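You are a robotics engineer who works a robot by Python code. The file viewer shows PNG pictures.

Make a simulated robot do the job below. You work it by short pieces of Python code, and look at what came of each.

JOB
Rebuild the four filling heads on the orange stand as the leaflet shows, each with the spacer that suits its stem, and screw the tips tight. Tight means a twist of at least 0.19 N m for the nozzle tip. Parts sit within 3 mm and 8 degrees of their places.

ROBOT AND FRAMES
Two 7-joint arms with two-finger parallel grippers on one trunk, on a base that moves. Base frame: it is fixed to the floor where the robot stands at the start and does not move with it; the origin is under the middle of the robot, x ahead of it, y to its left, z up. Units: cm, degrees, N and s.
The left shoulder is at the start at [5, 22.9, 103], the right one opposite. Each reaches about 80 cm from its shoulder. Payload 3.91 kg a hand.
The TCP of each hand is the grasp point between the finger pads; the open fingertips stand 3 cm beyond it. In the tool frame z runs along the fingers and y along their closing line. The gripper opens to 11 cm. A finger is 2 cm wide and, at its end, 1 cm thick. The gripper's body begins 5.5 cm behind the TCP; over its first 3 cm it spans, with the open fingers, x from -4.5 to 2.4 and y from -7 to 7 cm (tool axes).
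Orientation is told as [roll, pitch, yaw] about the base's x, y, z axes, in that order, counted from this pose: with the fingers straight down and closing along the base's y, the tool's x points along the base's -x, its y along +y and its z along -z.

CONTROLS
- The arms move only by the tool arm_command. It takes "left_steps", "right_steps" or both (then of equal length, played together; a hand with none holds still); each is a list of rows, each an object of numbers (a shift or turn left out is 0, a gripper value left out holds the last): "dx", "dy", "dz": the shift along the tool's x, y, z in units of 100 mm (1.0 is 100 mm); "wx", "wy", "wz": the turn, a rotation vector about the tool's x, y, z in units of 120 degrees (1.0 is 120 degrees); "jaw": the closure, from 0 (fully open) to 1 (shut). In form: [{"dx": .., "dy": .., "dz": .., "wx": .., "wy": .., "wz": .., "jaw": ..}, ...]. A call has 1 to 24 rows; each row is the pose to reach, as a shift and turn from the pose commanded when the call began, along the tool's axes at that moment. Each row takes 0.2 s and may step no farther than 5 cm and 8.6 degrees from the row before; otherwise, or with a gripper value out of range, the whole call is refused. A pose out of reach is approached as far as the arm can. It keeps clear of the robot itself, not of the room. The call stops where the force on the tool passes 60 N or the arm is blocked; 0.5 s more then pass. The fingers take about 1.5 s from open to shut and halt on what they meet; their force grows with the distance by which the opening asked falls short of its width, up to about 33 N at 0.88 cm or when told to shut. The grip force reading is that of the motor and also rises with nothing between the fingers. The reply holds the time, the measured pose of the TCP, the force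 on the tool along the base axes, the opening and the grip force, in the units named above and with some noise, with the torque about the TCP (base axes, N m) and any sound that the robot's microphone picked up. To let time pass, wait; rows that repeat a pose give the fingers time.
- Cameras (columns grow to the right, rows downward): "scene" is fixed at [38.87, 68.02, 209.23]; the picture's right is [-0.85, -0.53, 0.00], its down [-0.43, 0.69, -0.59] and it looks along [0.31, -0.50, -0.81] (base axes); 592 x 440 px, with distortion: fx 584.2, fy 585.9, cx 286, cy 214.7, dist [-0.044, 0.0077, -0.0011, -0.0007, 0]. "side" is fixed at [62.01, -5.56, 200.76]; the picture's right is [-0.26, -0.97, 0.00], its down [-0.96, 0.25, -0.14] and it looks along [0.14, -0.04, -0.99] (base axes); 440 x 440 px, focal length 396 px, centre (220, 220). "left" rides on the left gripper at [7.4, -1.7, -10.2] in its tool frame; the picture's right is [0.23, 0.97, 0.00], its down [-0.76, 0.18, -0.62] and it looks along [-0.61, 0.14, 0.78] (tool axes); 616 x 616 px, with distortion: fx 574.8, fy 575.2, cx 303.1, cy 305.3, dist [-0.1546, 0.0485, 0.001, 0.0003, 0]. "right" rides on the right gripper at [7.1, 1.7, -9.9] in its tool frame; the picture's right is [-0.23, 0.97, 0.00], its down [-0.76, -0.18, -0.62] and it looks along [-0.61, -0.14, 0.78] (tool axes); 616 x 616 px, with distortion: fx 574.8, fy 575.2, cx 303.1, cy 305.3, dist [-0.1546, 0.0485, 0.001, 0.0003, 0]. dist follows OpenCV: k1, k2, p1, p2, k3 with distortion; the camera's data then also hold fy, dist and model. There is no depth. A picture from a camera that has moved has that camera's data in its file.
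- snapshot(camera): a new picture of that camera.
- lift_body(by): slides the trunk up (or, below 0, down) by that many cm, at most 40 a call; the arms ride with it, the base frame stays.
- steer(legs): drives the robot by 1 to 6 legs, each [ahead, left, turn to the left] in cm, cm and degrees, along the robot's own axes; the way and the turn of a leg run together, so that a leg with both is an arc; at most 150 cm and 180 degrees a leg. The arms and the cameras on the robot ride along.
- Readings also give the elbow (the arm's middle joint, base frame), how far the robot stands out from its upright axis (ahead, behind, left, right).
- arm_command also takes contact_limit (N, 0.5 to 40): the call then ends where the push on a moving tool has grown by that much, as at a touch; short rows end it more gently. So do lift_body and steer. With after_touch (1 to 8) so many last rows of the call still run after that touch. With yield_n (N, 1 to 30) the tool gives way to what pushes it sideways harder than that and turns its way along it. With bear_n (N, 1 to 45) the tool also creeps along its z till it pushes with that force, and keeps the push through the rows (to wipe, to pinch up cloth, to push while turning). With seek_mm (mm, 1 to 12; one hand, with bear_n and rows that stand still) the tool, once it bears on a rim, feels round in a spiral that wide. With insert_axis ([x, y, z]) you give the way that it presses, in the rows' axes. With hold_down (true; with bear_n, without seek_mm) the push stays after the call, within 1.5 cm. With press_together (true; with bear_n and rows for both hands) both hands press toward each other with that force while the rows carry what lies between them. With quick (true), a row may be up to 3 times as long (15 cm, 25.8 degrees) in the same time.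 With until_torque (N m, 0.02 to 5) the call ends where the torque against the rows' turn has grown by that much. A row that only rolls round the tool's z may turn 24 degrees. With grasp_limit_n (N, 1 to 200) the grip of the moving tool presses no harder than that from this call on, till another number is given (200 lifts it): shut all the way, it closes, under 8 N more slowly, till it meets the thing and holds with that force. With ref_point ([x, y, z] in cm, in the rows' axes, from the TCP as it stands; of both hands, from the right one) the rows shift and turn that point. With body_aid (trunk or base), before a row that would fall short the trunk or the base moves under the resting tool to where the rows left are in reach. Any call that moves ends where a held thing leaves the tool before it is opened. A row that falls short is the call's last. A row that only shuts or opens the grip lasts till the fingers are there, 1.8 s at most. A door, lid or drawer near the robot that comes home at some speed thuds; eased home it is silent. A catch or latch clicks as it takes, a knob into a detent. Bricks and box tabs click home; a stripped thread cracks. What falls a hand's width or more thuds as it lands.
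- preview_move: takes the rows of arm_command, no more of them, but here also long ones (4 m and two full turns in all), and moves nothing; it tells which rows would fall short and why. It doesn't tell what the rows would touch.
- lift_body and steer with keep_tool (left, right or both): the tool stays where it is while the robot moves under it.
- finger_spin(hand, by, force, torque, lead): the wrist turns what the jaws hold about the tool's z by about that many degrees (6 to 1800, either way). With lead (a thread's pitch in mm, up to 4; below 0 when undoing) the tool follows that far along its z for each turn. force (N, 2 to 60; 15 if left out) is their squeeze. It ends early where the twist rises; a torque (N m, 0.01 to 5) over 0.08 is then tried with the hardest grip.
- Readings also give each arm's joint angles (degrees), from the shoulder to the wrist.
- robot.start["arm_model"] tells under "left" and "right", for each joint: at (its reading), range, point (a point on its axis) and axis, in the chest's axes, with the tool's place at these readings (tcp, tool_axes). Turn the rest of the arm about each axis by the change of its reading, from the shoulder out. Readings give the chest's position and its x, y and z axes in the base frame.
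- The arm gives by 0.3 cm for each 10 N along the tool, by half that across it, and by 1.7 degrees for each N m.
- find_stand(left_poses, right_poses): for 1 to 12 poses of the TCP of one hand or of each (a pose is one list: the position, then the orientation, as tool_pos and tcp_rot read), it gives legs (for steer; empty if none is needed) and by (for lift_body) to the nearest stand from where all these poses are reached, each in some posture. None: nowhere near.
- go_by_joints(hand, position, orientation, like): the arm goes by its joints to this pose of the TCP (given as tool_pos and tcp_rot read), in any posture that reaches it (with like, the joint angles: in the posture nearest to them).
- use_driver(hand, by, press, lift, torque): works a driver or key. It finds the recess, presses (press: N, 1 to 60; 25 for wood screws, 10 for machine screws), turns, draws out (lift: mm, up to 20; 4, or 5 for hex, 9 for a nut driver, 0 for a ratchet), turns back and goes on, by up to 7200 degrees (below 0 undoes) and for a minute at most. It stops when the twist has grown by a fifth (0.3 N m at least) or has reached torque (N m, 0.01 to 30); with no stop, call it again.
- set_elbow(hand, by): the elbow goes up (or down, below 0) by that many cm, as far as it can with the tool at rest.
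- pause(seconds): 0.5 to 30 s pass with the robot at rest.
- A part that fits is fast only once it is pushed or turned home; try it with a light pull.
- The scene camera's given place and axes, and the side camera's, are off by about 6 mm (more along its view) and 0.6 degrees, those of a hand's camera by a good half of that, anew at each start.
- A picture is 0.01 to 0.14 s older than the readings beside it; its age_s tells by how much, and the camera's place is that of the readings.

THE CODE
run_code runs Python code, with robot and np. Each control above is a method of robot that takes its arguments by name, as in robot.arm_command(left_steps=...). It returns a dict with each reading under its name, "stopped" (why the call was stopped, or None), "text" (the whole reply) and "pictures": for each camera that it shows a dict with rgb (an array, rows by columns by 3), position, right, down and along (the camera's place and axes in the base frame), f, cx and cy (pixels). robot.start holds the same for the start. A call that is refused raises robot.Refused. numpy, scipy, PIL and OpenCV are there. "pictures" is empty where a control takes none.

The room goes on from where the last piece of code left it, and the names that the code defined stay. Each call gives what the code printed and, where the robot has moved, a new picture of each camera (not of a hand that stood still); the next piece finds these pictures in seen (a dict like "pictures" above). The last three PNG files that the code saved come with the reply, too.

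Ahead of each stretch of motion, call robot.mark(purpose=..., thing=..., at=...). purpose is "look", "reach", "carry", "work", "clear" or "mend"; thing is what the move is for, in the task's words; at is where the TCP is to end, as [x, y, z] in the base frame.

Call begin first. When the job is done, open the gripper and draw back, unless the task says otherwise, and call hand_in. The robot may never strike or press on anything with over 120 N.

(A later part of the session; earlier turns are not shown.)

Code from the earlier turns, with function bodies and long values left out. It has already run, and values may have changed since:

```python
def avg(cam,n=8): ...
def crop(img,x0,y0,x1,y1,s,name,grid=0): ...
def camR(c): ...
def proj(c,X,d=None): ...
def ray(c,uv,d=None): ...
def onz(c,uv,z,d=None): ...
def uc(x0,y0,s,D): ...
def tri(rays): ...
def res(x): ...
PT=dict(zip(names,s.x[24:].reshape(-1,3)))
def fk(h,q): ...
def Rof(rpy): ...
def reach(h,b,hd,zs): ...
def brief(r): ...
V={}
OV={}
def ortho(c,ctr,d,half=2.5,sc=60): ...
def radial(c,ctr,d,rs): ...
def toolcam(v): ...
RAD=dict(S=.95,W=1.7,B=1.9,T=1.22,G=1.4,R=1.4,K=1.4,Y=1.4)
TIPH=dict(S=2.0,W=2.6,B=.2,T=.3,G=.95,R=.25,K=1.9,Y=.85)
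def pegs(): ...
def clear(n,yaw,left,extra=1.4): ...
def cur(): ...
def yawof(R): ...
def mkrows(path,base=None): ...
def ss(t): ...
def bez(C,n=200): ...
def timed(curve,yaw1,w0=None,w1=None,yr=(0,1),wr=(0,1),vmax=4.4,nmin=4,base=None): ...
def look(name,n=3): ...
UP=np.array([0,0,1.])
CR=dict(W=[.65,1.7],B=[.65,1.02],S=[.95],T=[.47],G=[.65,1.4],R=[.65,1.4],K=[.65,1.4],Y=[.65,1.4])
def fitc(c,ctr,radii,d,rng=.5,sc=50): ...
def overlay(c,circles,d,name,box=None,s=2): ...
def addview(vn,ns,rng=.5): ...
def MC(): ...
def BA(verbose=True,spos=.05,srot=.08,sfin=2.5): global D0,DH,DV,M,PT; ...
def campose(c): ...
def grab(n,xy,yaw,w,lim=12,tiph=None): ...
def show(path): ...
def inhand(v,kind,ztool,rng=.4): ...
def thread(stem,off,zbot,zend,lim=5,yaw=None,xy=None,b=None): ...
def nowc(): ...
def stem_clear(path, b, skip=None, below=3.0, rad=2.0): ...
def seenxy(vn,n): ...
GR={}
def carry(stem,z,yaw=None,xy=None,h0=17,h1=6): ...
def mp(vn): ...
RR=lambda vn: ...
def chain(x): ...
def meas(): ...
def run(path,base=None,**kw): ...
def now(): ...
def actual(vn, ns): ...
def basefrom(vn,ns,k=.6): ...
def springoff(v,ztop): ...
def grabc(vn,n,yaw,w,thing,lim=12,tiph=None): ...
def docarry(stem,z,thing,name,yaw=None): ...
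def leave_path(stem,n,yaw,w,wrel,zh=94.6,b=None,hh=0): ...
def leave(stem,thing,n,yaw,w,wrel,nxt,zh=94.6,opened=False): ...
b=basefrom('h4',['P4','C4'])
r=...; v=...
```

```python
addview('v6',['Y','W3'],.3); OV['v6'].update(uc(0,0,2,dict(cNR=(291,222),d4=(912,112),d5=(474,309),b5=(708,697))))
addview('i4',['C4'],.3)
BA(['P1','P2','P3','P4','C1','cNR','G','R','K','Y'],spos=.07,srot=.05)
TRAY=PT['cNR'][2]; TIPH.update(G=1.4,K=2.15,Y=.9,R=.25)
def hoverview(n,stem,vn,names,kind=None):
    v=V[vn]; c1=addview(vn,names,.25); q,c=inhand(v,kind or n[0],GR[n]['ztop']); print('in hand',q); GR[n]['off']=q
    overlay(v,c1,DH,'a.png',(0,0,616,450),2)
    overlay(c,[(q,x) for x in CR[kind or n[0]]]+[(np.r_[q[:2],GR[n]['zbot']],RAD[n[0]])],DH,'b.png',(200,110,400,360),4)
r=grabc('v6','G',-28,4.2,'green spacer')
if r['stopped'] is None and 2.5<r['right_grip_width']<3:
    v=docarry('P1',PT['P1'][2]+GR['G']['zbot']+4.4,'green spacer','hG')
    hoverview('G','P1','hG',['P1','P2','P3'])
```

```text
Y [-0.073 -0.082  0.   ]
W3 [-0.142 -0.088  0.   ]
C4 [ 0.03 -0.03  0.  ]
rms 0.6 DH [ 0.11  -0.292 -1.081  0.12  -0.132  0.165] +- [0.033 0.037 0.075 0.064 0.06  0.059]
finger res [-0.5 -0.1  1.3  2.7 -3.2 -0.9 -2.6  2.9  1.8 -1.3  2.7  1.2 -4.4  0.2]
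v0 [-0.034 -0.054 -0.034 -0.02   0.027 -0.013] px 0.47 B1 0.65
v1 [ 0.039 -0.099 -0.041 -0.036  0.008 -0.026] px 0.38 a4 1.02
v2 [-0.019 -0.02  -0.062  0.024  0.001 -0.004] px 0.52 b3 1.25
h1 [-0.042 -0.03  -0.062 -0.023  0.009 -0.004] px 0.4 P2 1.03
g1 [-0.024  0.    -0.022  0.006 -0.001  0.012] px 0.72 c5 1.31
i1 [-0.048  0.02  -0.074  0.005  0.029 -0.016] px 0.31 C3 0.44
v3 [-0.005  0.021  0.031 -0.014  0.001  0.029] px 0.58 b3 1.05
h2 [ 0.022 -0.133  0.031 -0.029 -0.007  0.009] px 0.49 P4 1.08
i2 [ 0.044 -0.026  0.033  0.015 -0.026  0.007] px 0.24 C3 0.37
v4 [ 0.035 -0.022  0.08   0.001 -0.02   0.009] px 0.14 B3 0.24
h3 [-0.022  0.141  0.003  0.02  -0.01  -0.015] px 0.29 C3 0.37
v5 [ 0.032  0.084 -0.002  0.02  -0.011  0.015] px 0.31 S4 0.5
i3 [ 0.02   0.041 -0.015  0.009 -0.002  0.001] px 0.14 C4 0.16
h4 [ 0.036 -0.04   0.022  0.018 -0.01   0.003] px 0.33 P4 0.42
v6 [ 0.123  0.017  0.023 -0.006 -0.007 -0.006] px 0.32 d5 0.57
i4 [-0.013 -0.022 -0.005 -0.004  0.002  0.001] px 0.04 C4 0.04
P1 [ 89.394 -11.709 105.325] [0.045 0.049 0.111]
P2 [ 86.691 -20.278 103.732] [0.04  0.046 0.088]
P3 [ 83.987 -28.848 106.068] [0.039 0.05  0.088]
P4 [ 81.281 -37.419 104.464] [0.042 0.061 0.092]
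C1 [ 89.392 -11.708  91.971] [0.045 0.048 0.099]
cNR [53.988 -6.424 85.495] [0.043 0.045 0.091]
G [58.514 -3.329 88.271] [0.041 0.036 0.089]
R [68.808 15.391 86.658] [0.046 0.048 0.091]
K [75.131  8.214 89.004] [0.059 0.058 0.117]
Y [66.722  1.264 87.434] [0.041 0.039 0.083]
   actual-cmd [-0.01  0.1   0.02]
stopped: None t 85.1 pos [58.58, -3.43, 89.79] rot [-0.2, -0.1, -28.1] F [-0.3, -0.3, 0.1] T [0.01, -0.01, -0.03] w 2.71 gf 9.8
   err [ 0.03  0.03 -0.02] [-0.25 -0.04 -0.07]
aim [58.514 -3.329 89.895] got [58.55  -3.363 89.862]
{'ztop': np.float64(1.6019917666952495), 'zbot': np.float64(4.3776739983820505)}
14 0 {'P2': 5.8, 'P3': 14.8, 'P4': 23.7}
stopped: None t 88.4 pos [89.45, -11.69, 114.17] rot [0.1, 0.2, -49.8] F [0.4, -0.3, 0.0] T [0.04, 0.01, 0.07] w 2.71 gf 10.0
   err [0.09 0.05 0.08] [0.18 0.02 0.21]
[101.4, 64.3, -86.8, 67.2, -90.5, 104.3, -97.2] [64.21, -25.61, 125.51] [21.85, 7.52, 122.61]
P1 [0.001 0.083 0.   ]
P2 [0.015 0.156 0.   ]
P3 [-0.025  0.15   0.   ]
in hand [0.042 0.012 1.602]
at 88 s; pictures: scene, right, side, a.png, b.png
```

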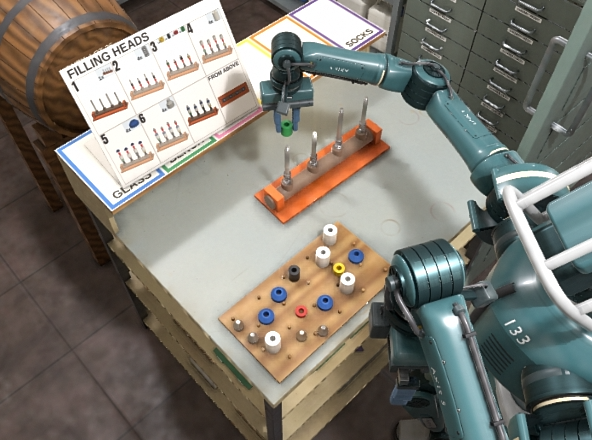

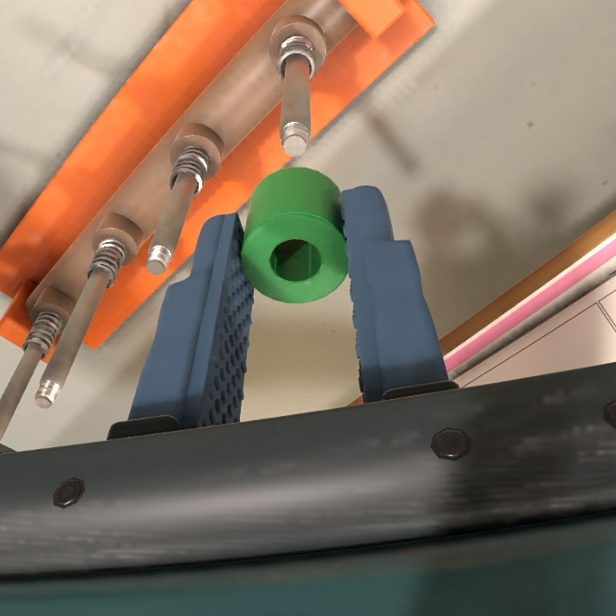

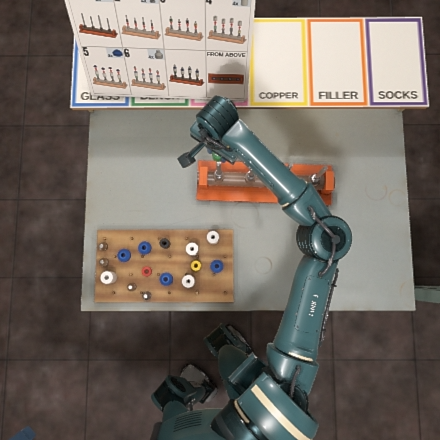

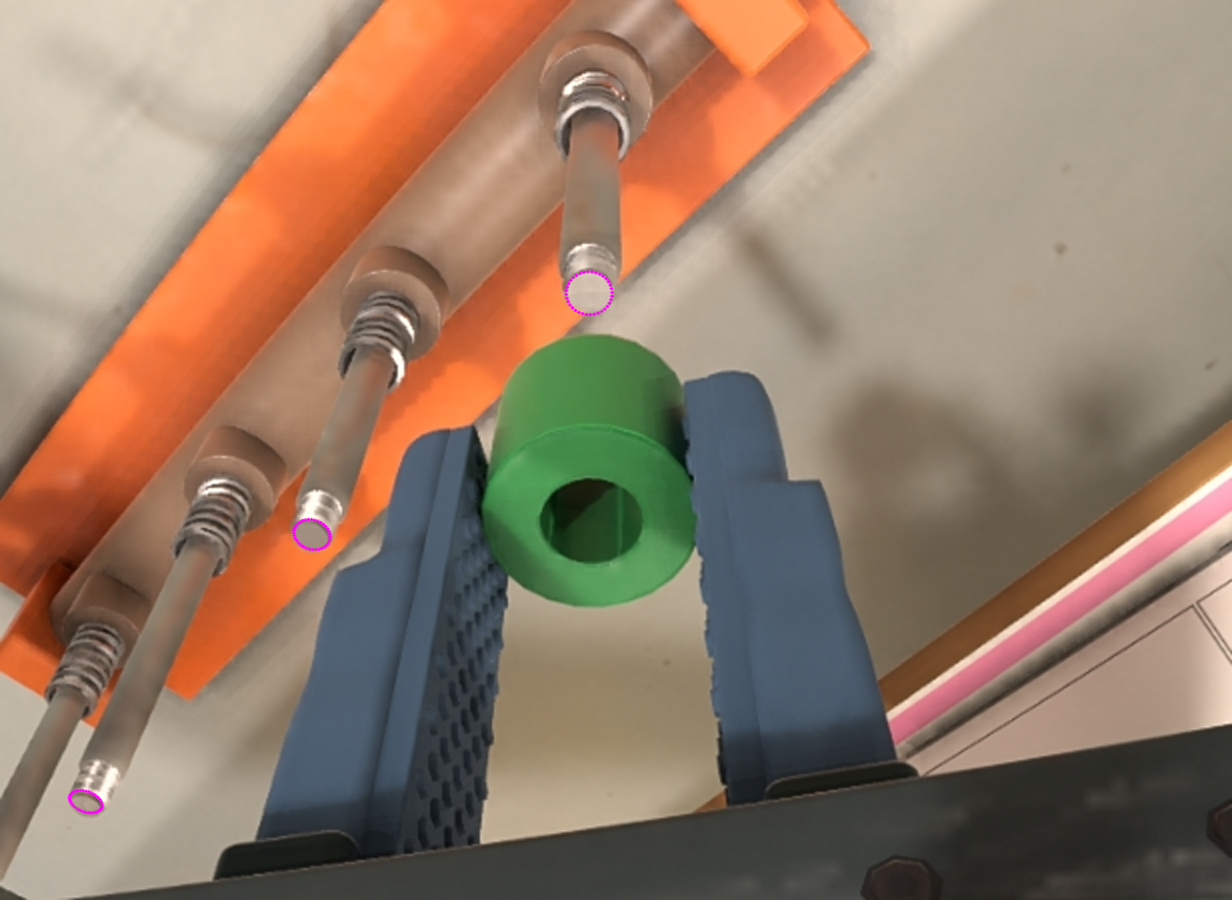

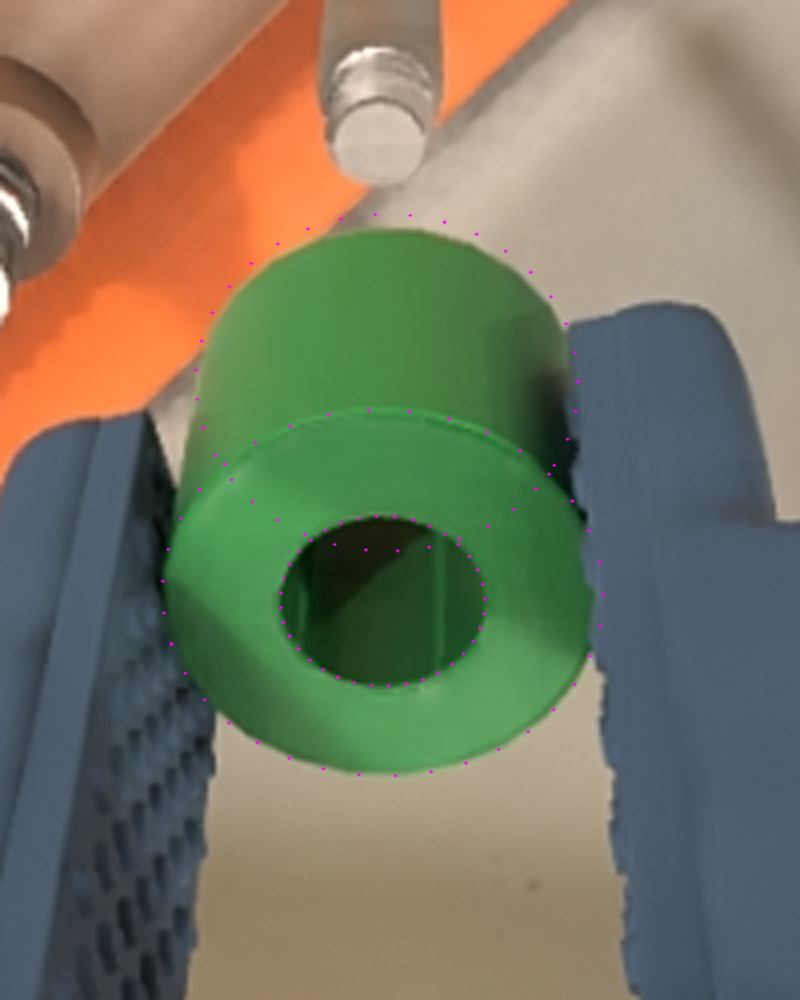

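```python
del OV['hG']['P3']
def put(n,stem,vn,thing,seat,lim=9):
    b=basefrom(vn,list(OV[vn])); zend=max(PT[stem][2]-5.1,seat+GR[n]['zbot']+.1)
    robot.mark(purpose='carry',thing=thing,at=[*map(float,PT[stem][:2]),float(zend)])
    r,t=thread(stem,GR[n]['off'],GR[n]['zbot'],zend,b=b,lim=lim); print('zend',zend)
    v=look('i'+n); crop(v['rgb'],170,60,430,420,3,'c.png',20); return r
SPR=PT['C1'][2]+3.52
r=put('G','P1','hG','green spacer',SPR)
if r['stopped'] is None:
    r=leave('P1','green spacer','R',28,4.1,4.1,'red spacer')
    v=look('v7'); c1=addview('v7',['R'],.3)
    overlay(v,c1+[(np.r_[c1[0][0][:2],TRAY],1.4)],DH,'a.png',(0,0,616,450),2)
```

```text
actual-cmd [0.1  0.   0.13]
target [ 89.412 -11.749] rows 18
stopped: None t 94.7 pos [89.2, -11.76, 100.25] rot [0.2, 0.1, -49.8] F [1.8, 1.1, 0.9] T [0.02, -0.03, 0.01] w 2.71 gf 9.9
   err [-0.13  0.05  0.06] [ 0.23 -0.11  0.23]
zend 100.22462519794388
stopped: None t 95.2 pos [89.19, -11.8, 100.14] rot [0.2, 0.1, -49.8] F [-0.1, 1.0, 0.1] T [0.0, 0.01, -0.02] w 4.1 gf 0.0
   err [-0.15 -0.03 -0.02] [ 0.17 -0.09  0.17]
19 0 {'P2': 4.8, 'P3': 13.8, 'P4': 22.8}
stopped: None t 99.4 pos [68.84, 15.4, 94.65] rot [-0.2, 0.3, 28.2] F [0.2, 0.9, -1.4] T [0.04, 0.0, 0.01] w 4.1 gf 0.1
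   err [0.1  0.09 0.03] [-0.33  0.13  0.23]
[82.4, 40.9, -96.6, 102.3, -98.0, 80.3, -115.8] [68.56, -13.91, 119.01] [21.91, 7.5, 122.52]
R [0.034 0.098 0.   ]
at 99 s; pictures: scene, right, side, c.png, a.png
```

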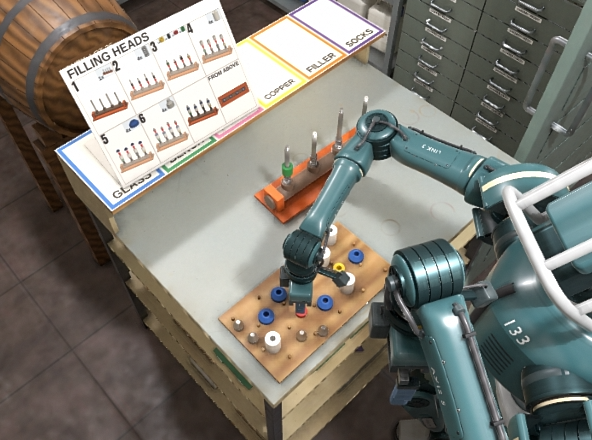

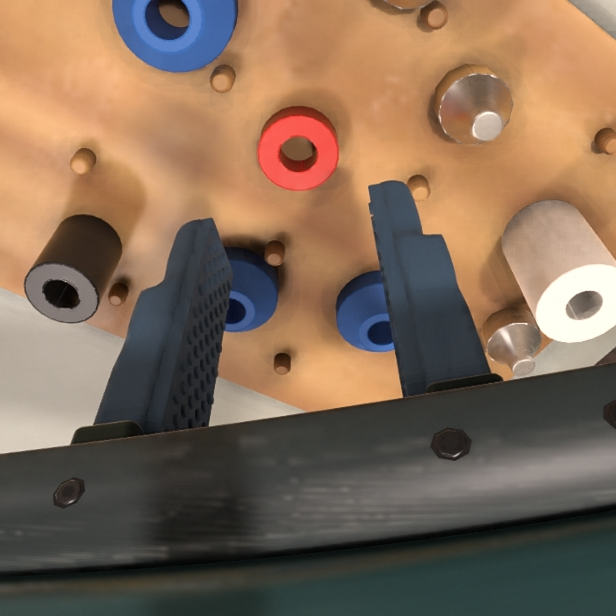

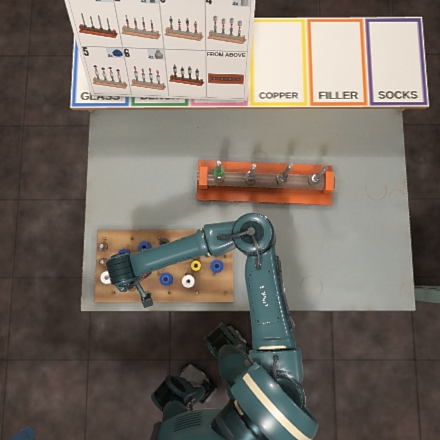

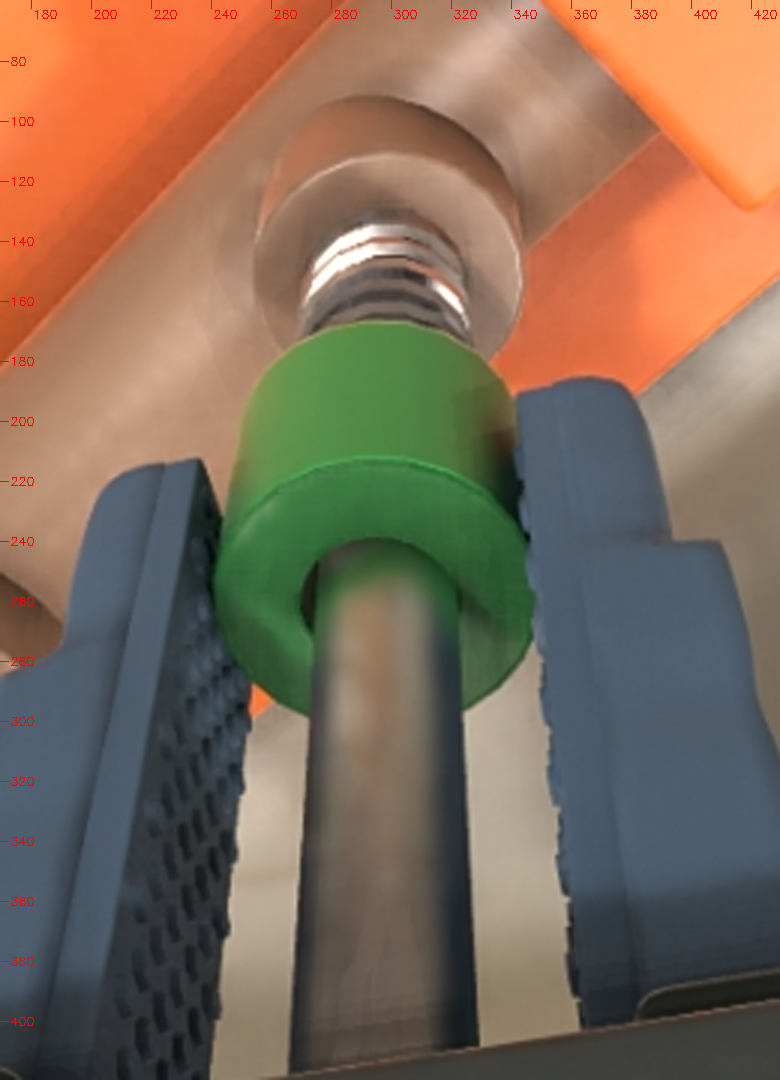

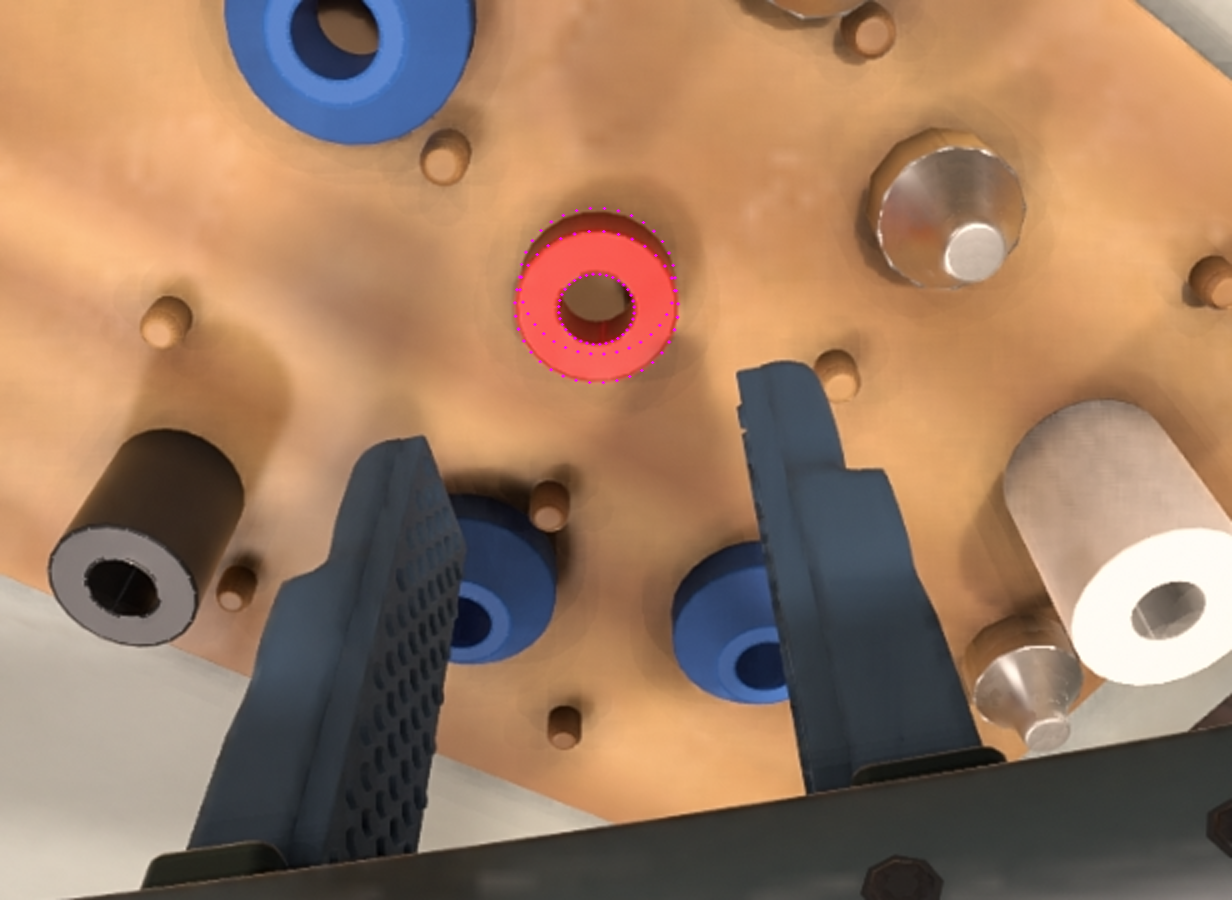

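```python
addview('v7',['K','T3','T2','B3','W4'],.3)
BA(['P1','P2','P3','P4','C1','cNR','R','K','Y'],spos=.07,srot=.05)
TRAY=PT['cNR'][2]
r=grabc('v7','R',28,4.1,'red spacer',tiph=.3)
if r['stopped'] is None and 2.5<r['right_grip_width']<3:
    v=docarry('P2',PT['P2'][2]+GR['R']['zbot']+4.3,'red spacer','hR')
    hoverview('R','P2','hR',['P2','P3'])
```

```text
K [0.085 0.071 0.   ]
T3 [0.029 0.097 0.   ]
T2 [-0.003  0.147  0.   ]
B3 [0.02  0.058 0.   ]
W4 [0.02 0.09 0.  ]
rms 0.6 DH [ 0.103 -0.296 -1.098  0.142 -0.128  0.17 ] +- [0.032 0.037 0.074 0.062 0.059 0.058]
finger res [-0.6 -0.1  1.3  2.6 -3.7 -0.7 -3.1  3.   1.6 -1.3  2.5  1.1 -4.7  0.3]
v0 [-0.024 -0.058 -0.034 -0.023  0.022 -0.012] px 0.46 B1 0.63
v1 [ 0.056 -0.101 -0.046 -0.041  0.003 -0.02 ] px 0.38 a4 1.06
v2 [-0.006 -0.014 -0.061  0.025 -0.003 -0.004] px 0.52 b3 1.23
h1 [-0.036 -0.038 -0.051 -0.032  0.008 -0.007] px 0.34 P2 0.84
g1 [-0.011  0.007 -0.018  0.007 -0.003  0.012] px 0.73 c5 1.33
i1 [-0.043  0.013 -0.064  0.002  0.027 -0.018] px 0.31 C3 0.43
v3 [-0.001  0.027  0.021 -0.014 -0.002  0.032] px 0.61 b3 1.1
h2 [ 0.03  -0.145  0.033 -0.029 -0.009  0.01 ] px 0.5 P4 1.11
i2 [ 0.05  -0.041  0.047  0.022 -0.025  0.009] px 0.27 C3 0.41
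v4 [ 0.037 -0.022  0.077  0.002 -0.023  0.023] px 0.2 T2 0.36
h3 [-0.015  0.134  0.003  0.018 -0.012 -0.016] px 0.3 C3 0.37
v5 [ 0.036  0.083  0.001  0.021 -0.012  0.019] px 0.33 S4 0.49
i3 [ 0.027  0.035 -0.013  0.008 -0.003  0.   ] px 0.13 C4 0.14
h4 [ 0.043 -0.045  0.02   0.016 -0.011  0.002] px 0.31 P4 0.4
v6 [ 0.131  0.02   0.018 -0.006 -0.008 -0.006] px 0.31 d5 0.56
i4 [-0.008 -0.025 -0.006 -0.004  0.001  0.   ] px 0.04 C4 0.04
hG [-0.031  0.071 -0.029  0.015  0.01   0.005] px 0.26 P2 0.34
v7 [-0.052 -0.042  0.007 -0.003  0.018 -0.028] px 0.33 T2 0.72
P1 [ 89.387 -11.702 105.337] [0.043 0.047 0.106]
P2 [ 86.686 -20.27  103.722] [0.038 0.045 0.087]
P3 [ 83.982 -28.841 106.071] [0.037 0.05  0.087]
P4 [ 81.276 -37.412 104.471] [0.041 0.06  0.091]
C1 [ 89.385 -11.701  91.978] [0.043 0.046 0.098]
cNR [53.982 -6.419 85.52 ] [0.042 0.044 0.091]
R [68.797 15.408 86.696] [0.043 0.041 0.085]
K [75.106  8.241 89.078] [0.053 0.047 0.096]
Y [66.714  1.269 87.458] [0.04  0.038 0.083]
   actual-cmd [ 0.15  0.07 -0.02]
stopped: None t 102.4 pos [68.82, 15.4, 88.81] rot [-0.2, 0.0, 27.9] F [0.1, 0.6, 0.1] T [0.02, -0.02, -0.04] w 2.59 gf 9.5
   err [0.05 0.05 0.02] [-0.19 -0.01 -0.15]
aim [68.797 15.408 88.82 ] got [68.762 15.415 88.847]
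{'ztop': np.float64(2.142070095694095), 'zbot': np.float64(3.3182294276682995)}
17 0 {'P1': 4.2, 'P3': 5.8, 'P4': 14.8}
stopped: None t 106.2 pos [86.78, -20.37, 111.23] rot [-0.1, 0.1, -50.0] F [-0.4, -0.6, -1.2] T [0.01, 0.01, -0.01] w 2.59 gf 9.5
   err [ 0.02 -0.07 -0.04] [-0.06  0.15 -0.05]
[97.0, 78.3, -84.7, 75.2, -91.8, 102.3, -103.2] [59.75, -31.4, 124.09] [21.76, 7.4, 122.96]
P2 [-0.036  0.012  0.   ]
P3 [-0.061  0.02   0.   ]
in hand [0.015 0.03  2.142]
at 106 s; pictures: scene, right, side, a.png, b.png
```

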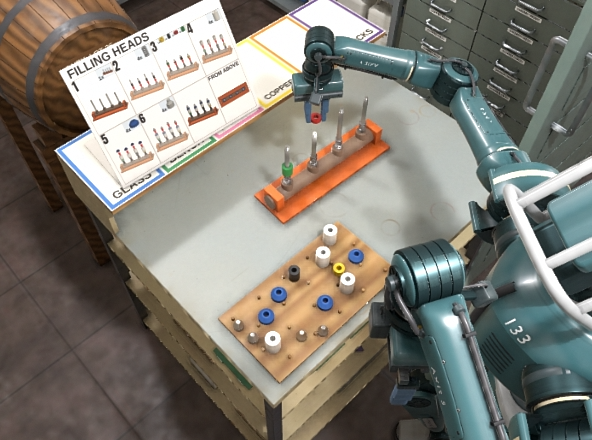

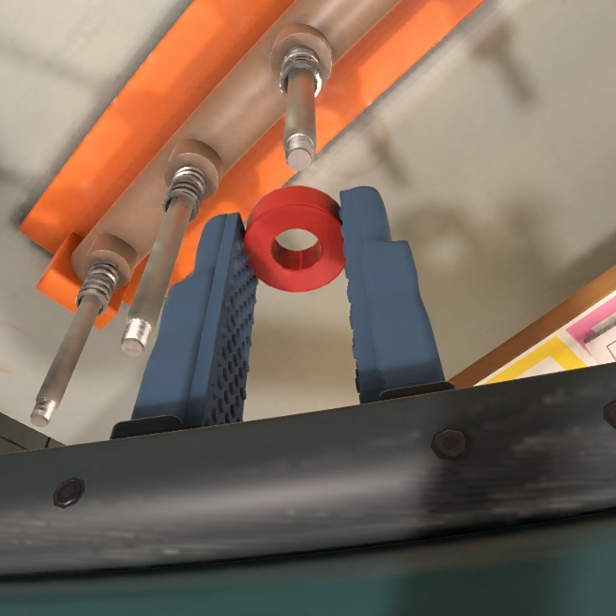

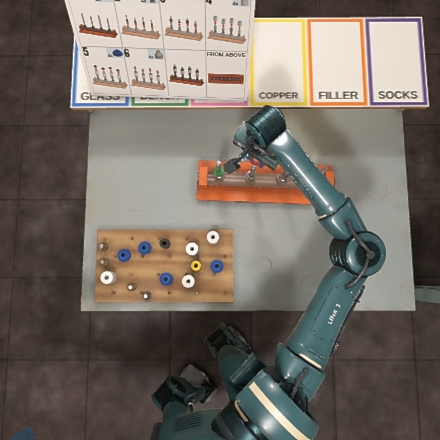

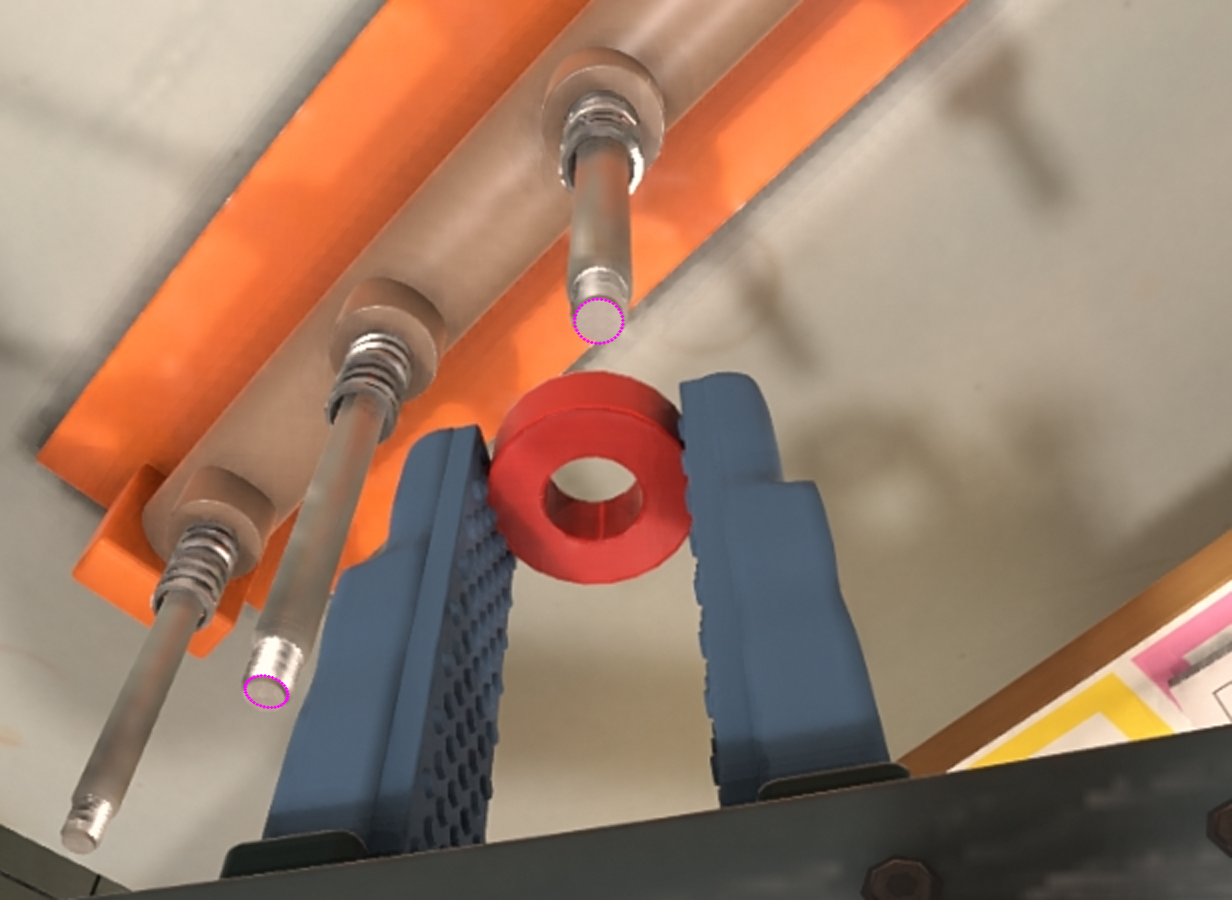

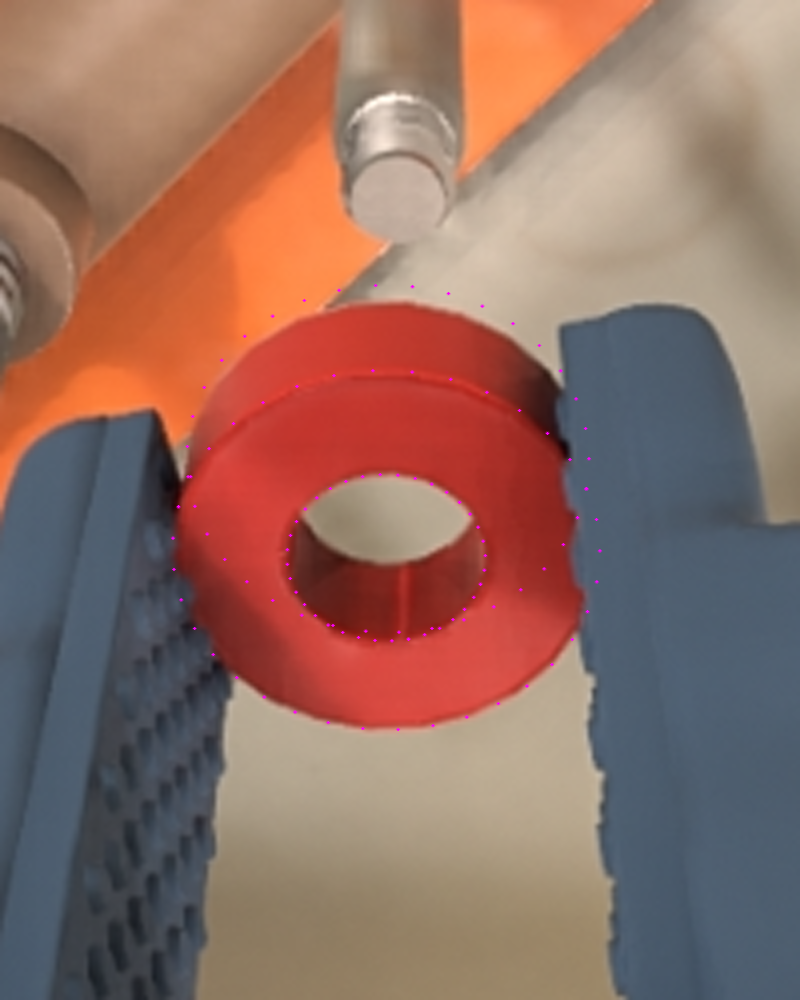

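```python
TRAY=85.67; GR['R']['zbot']-=.15; SPR=PT['C1'][2]+3.38
r=put('R','P2','hR','red spacer',SPR)
if r['stopped'] is None:
    r=leave('P2','red spacer','K',-52,4.1,4.1,'black spacer')
    v=look('v8'); c1=addview('v8',['K'],.3)
    overlay(v,c1+[(np.r_[c1[0][0][:2],TRAY],1.4)],DH,'a.png',(0,0,616,450),2)
```

```text
actual-cmd [ 0.   -0.08 -0.01]
target [ 86.672 -20.301] rows 16
stopped: None t 112.2 pos [86.7, -20.34, 98.57] rot [-0.1, 0.1, -50.0] F [-0.4, 0.5, 1.6] T [-0.01, 0.04, -0.02] w 2.6 gf 10.1
   err [ 0.   -0.08  0.07] [-0.03  0.11  0.02]
zend 98.62646396049591
stopped: None t 112.8 pos [86.72, -20.22, 98.63] rot [-0.1, 0.1, -50.0] F [0.2, 0.2, 0.3] T [0.0, 0.02, 0.01] w 4.09 gf 0.1
   err [ 0.04 -0.   -0.06] [-0.05  0.04 -0.02]
14 0 {'P1': 2.2, 'P3': 4.8, 'P4': 13.8}
stopped: None t 116.1 pos [75.27, 8.41, 94.61] rot [-0.1, 0.3, -52.2] F [-0.3, 0.6, -0.4] T [-0.01, 0.0, 0.03] w 4.09 gf 0.1
   err [0.08 0.09 0.03] [ 0.19  0.24 -0.14]
[77.6, 52.6, -89.7, 98.9, -98.7, 81.6, -51.0] [66.92, -20.05, 118.09] [21.8, 7.35, 122.6]
K [-0.076 -0.019  0.   ]
at 116 s; pictures: scene, right, side, c.png, a.png
```

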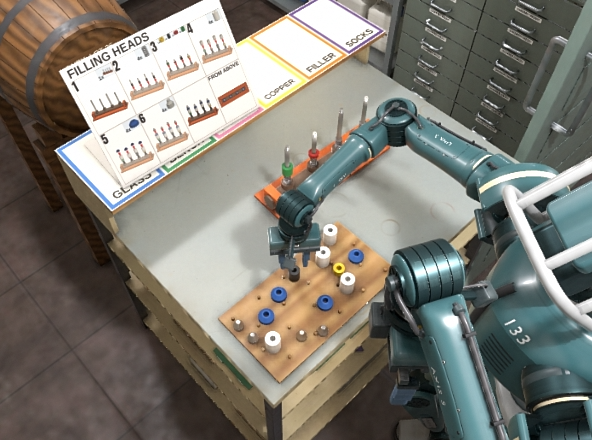

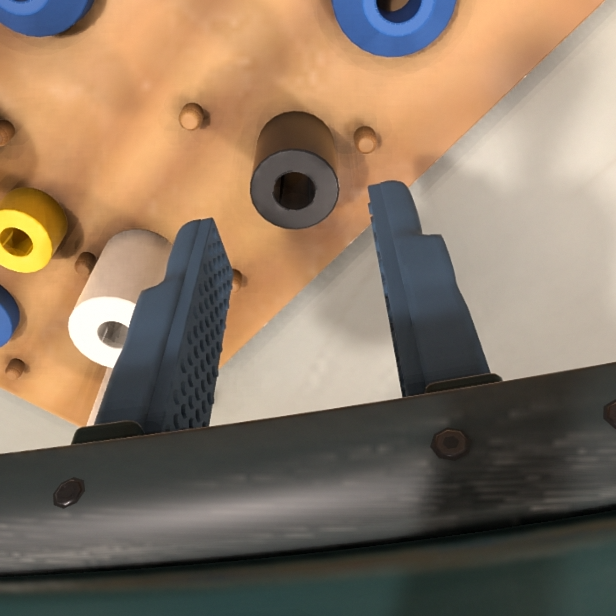

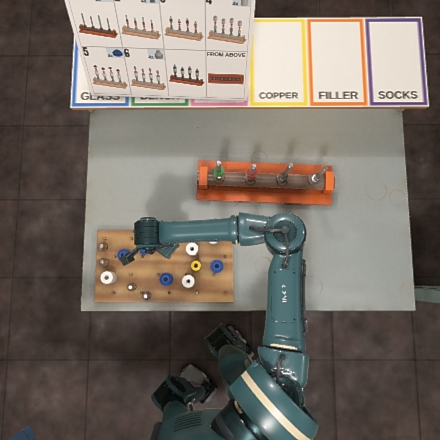

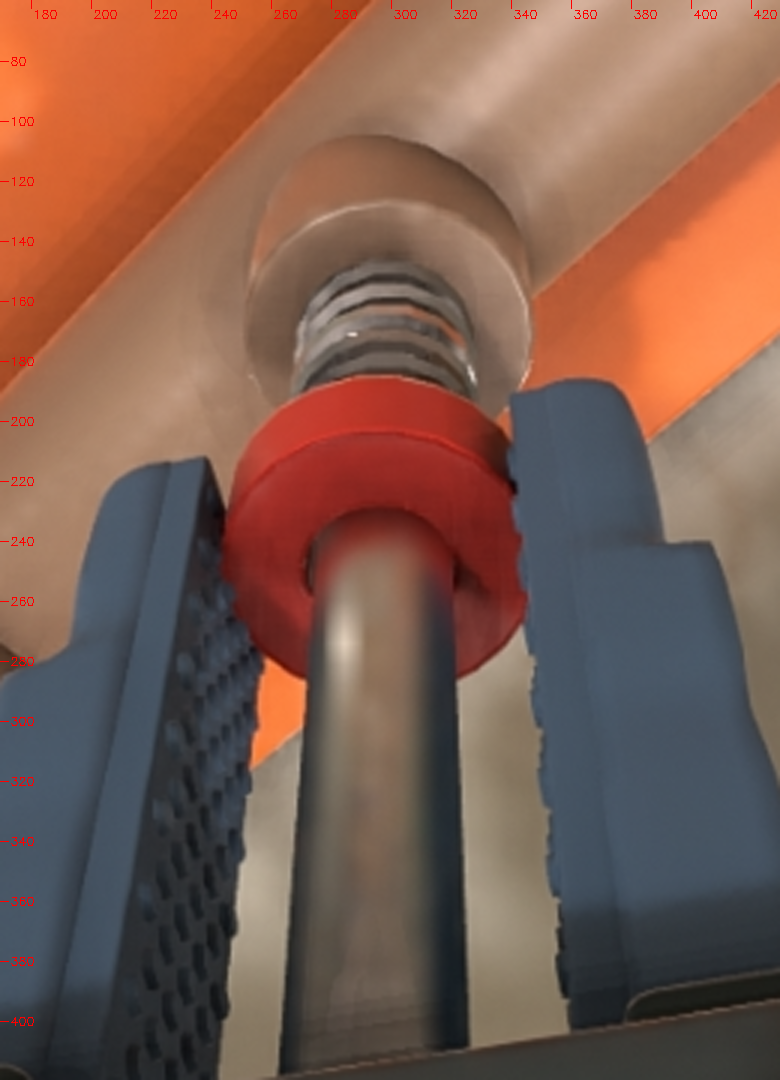

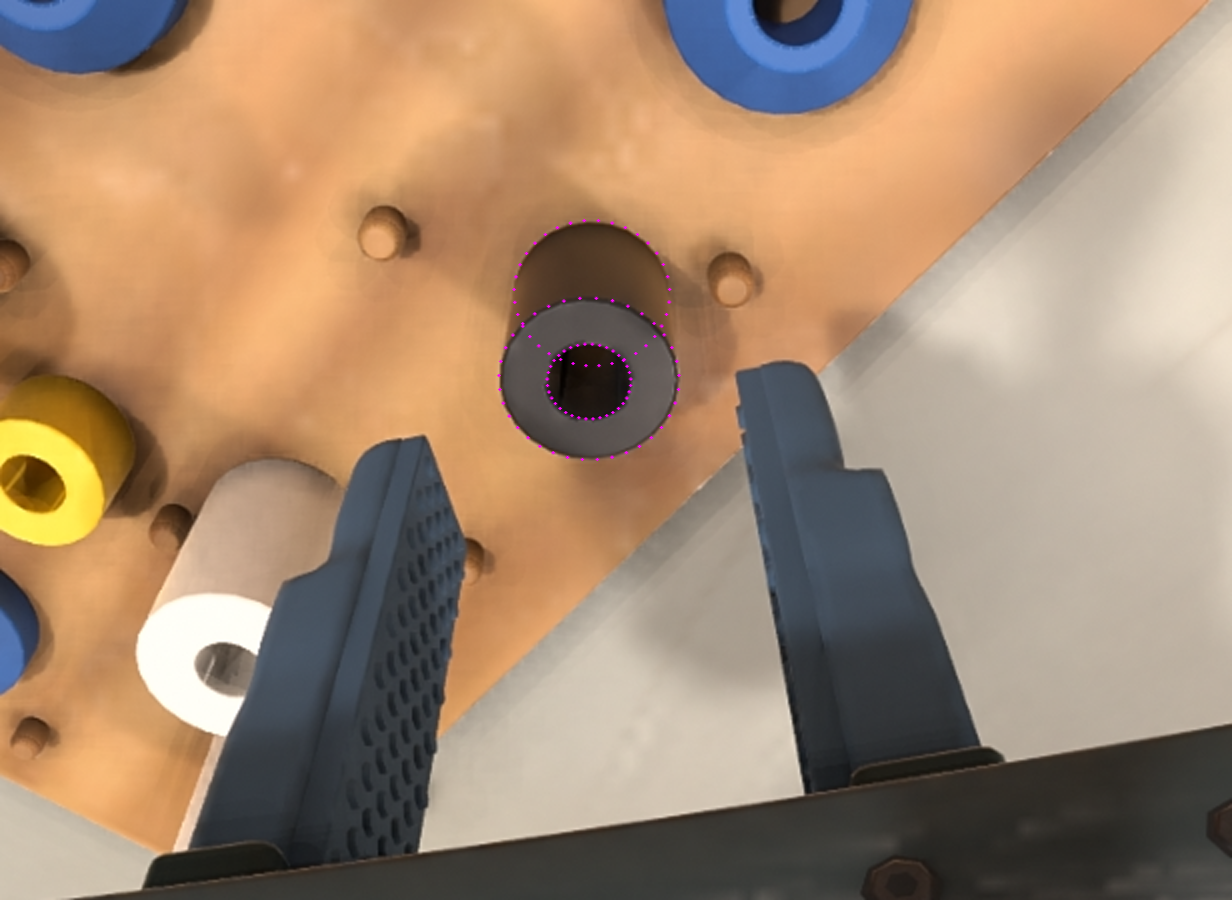

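```python
addview('v8',['Y'],.3)
r=grabc('v8','K',-52,4.1,'black spacer',tiph=2.05)
if r['stopped'] is None and 2.5<r['right_grip_width']<3:
    v=docarry('P3',PT['P3'][2]+GR['K']['zbot']+4.3,'black spacer','hK')
    hoverview('K','P3','hK',['P3','P4'])
```

```text
Y [-0.074 -0.032  0.   ]
   actual-cmd [0.06 0.04 0.04]
stopped: None t 119.0 pos [75.13, 8.24, 90.57] rot [-0.1, 0.0, -52.1] F [-0.2, 0.9, -0.1] T [-0.05, -0.01, 0.01] w 2.58 gf 9.9
   err [ 0.06 -0.04 -0.06] [-0.13  0.   -0.08]
aim [75.106  8.241 90.72 ] got [75.123  8.177 90.639]
{'ztop': np.float64(1.5874977472675624), 'zbot': np.float64(4.995815799378903)}
16 0 {'P1': 6.3, 'P2': 6.4, 'P4': 5.8}
stopped: None t 122.7 pos [84.07, -28.92, 115.28] rot [0.2, 0.1, -50.1] F [-1.0, 0.0, -0.1] T [0.04, -0.02, 0.01] w 2.58 gf 9.5
   err [ 0.07 -0.08 -0.07] [ 0.14 -0.08 -0.02]
[93.8, 86.2, -72.4, 73.0, -96.1, 110.4, -114.3] [56.13, -34.46, 124.1] [21.87, 7.46, 123.18]
P3 [ 0.052 -0.068  0.   ]
P4 [ 0.07  -0.024  0.   ]
in hand [0.038 0.007 1.587]
at 123 s; pictures: scene, right, side, a.png, b.png
```

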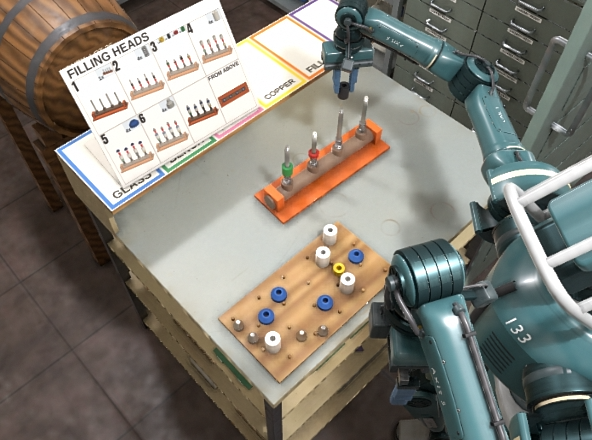

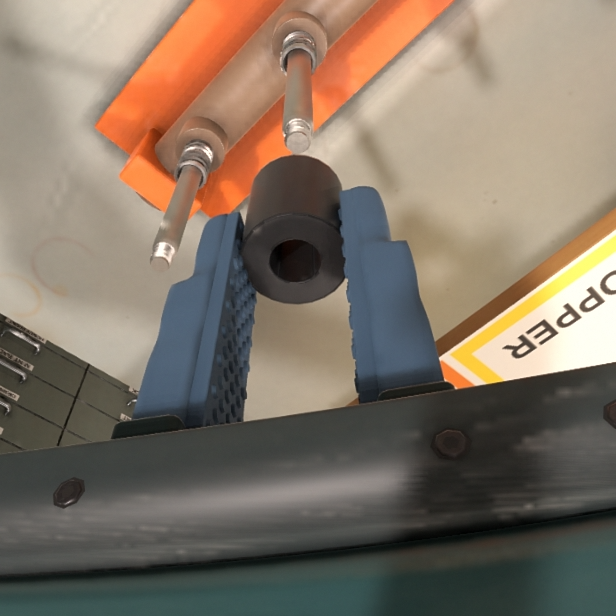

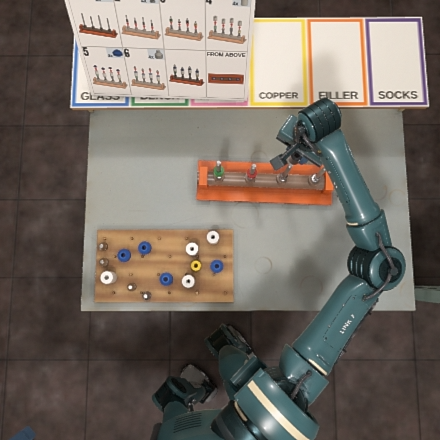

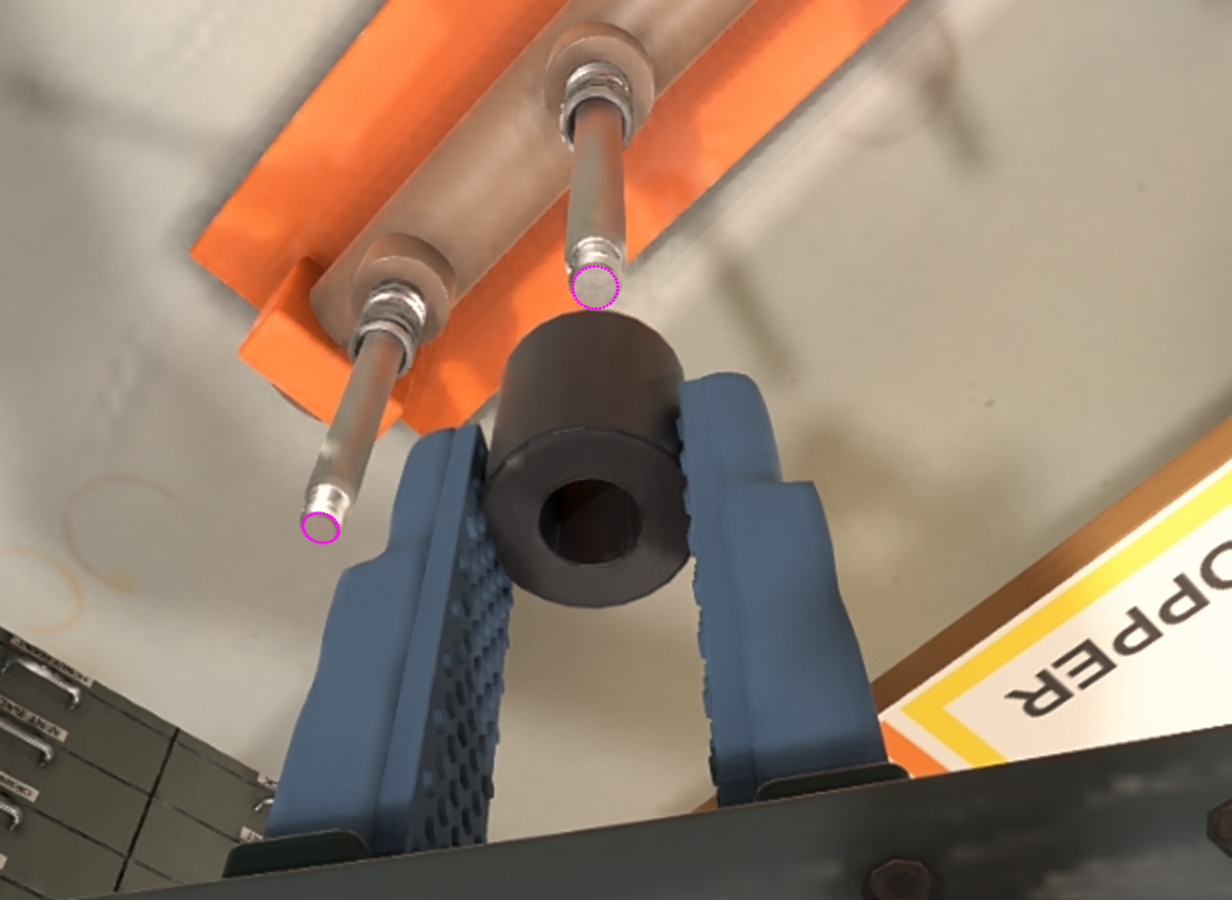

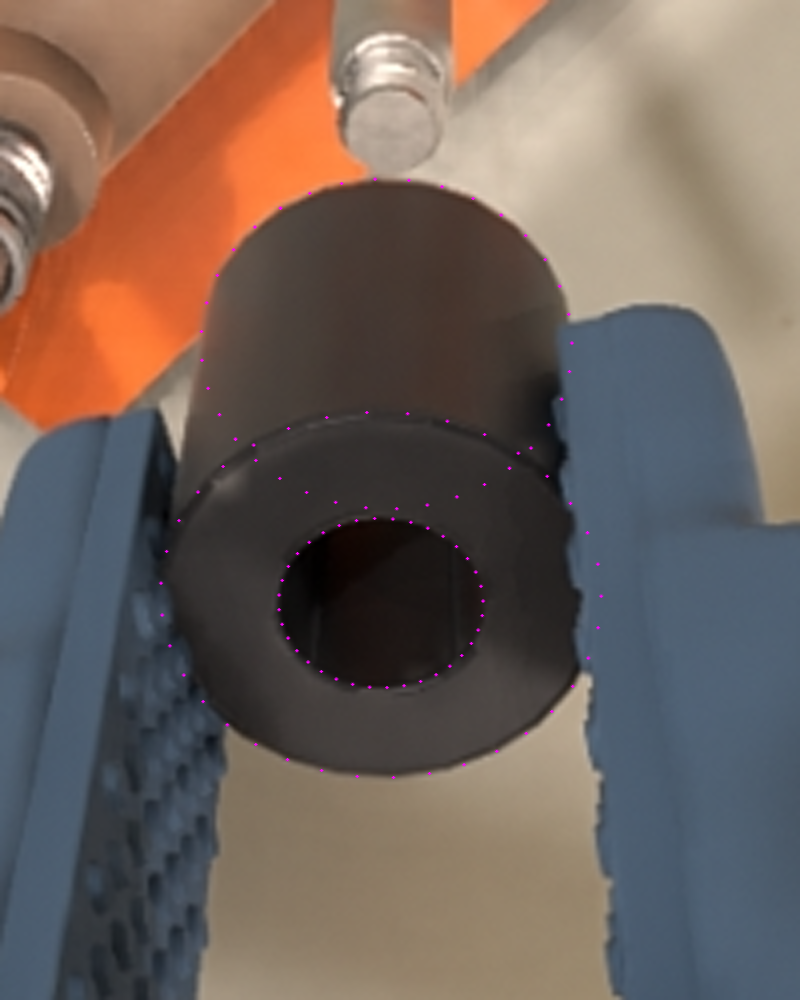

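```python
r=put('K','P3','hK','black spacer',SPR)
left=['Y','W1','W2','W3','W4','B1','B2','B3','B4']; TIPH['Y']=.75
print([(y,round(clear('Y',y,left,1.2)[0],2),clear('Y',y,left,1.2)[1]) for y in range(-50,11,10)], PT['b4'])
if r['stopped'] is None:
    r=leave('P3','black spacer','Y',-22,4.0,4.0,'yellow spacer')
    v=look('v9'); c1=addview('v9',['Y'],.3)
    overlay(v,c1+[(np.r_[c1[0][0][:2],TRAY],1.4)],DH,'a.png',(0,0,616,450),2)
```

```text
actual-cmd [-0.01 -0.02 -0.07]
target [ 84.001 -28.875] rows 18
stopped: None t 129.1 pos [83.96, -28.94, 100.99] rot [0.2, 0.0, -50.1] F [0.1, 0.3, -0.6] T [0.0, 0.0, -0.02] w 2.58 gf 9.2
   err [-0.08 -0.08  0.04] [ 0.12 -0.13 -0.09]
zend 100.97055373729883
[(-50, np.float64(0.55), 'W2'), (-40, np.float64(0.97), 'B1'), (-30, np.float64(0.97), 'B1'), (-20, np.float64(1.1), 'B1'), (-10, np.float64(1.07), 'B1'), (0, np.float64(0.95), 'B1'), (10, np.float64(0.49), 'W3')] [69.252  0.217 86.266]
stopped: None t 129.6 pos [83.97, -28.95, 100.99] rot [0.2, 0.0, -50.1] F [0.4, 0.3, -0.1] T [0.01, -0.01, 0.01] w 3.96 gf 0.1
   err [-0.07 -0.08  0.04] [ 0.11 -0.12 -0.08]
15 0 {'P1': 9.1, 'P2': 4.0, 'P4': 4.9}
stopped: None t 133.0 pos [66.72, 1.32, 94.71] rot [-0.1, -0.1, -21.9] F [0.5, -0.1, -0.4] T [0.05, 0.01, -0.02] w 3.96 gf 0.0
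   err [-0.01  0.03  0.11] [-0.11 -0.07  0.02]
[70.9, 68.7, -87.7, 123.4, -104.6, 81.1, -72.3] [62.19, -28.04, 118.8] [21.88, 7.46, 123.18]
Y [0.029 0.05  0.   ]
at 133 s; pictures: scene, right, side, c.png, a.png
```

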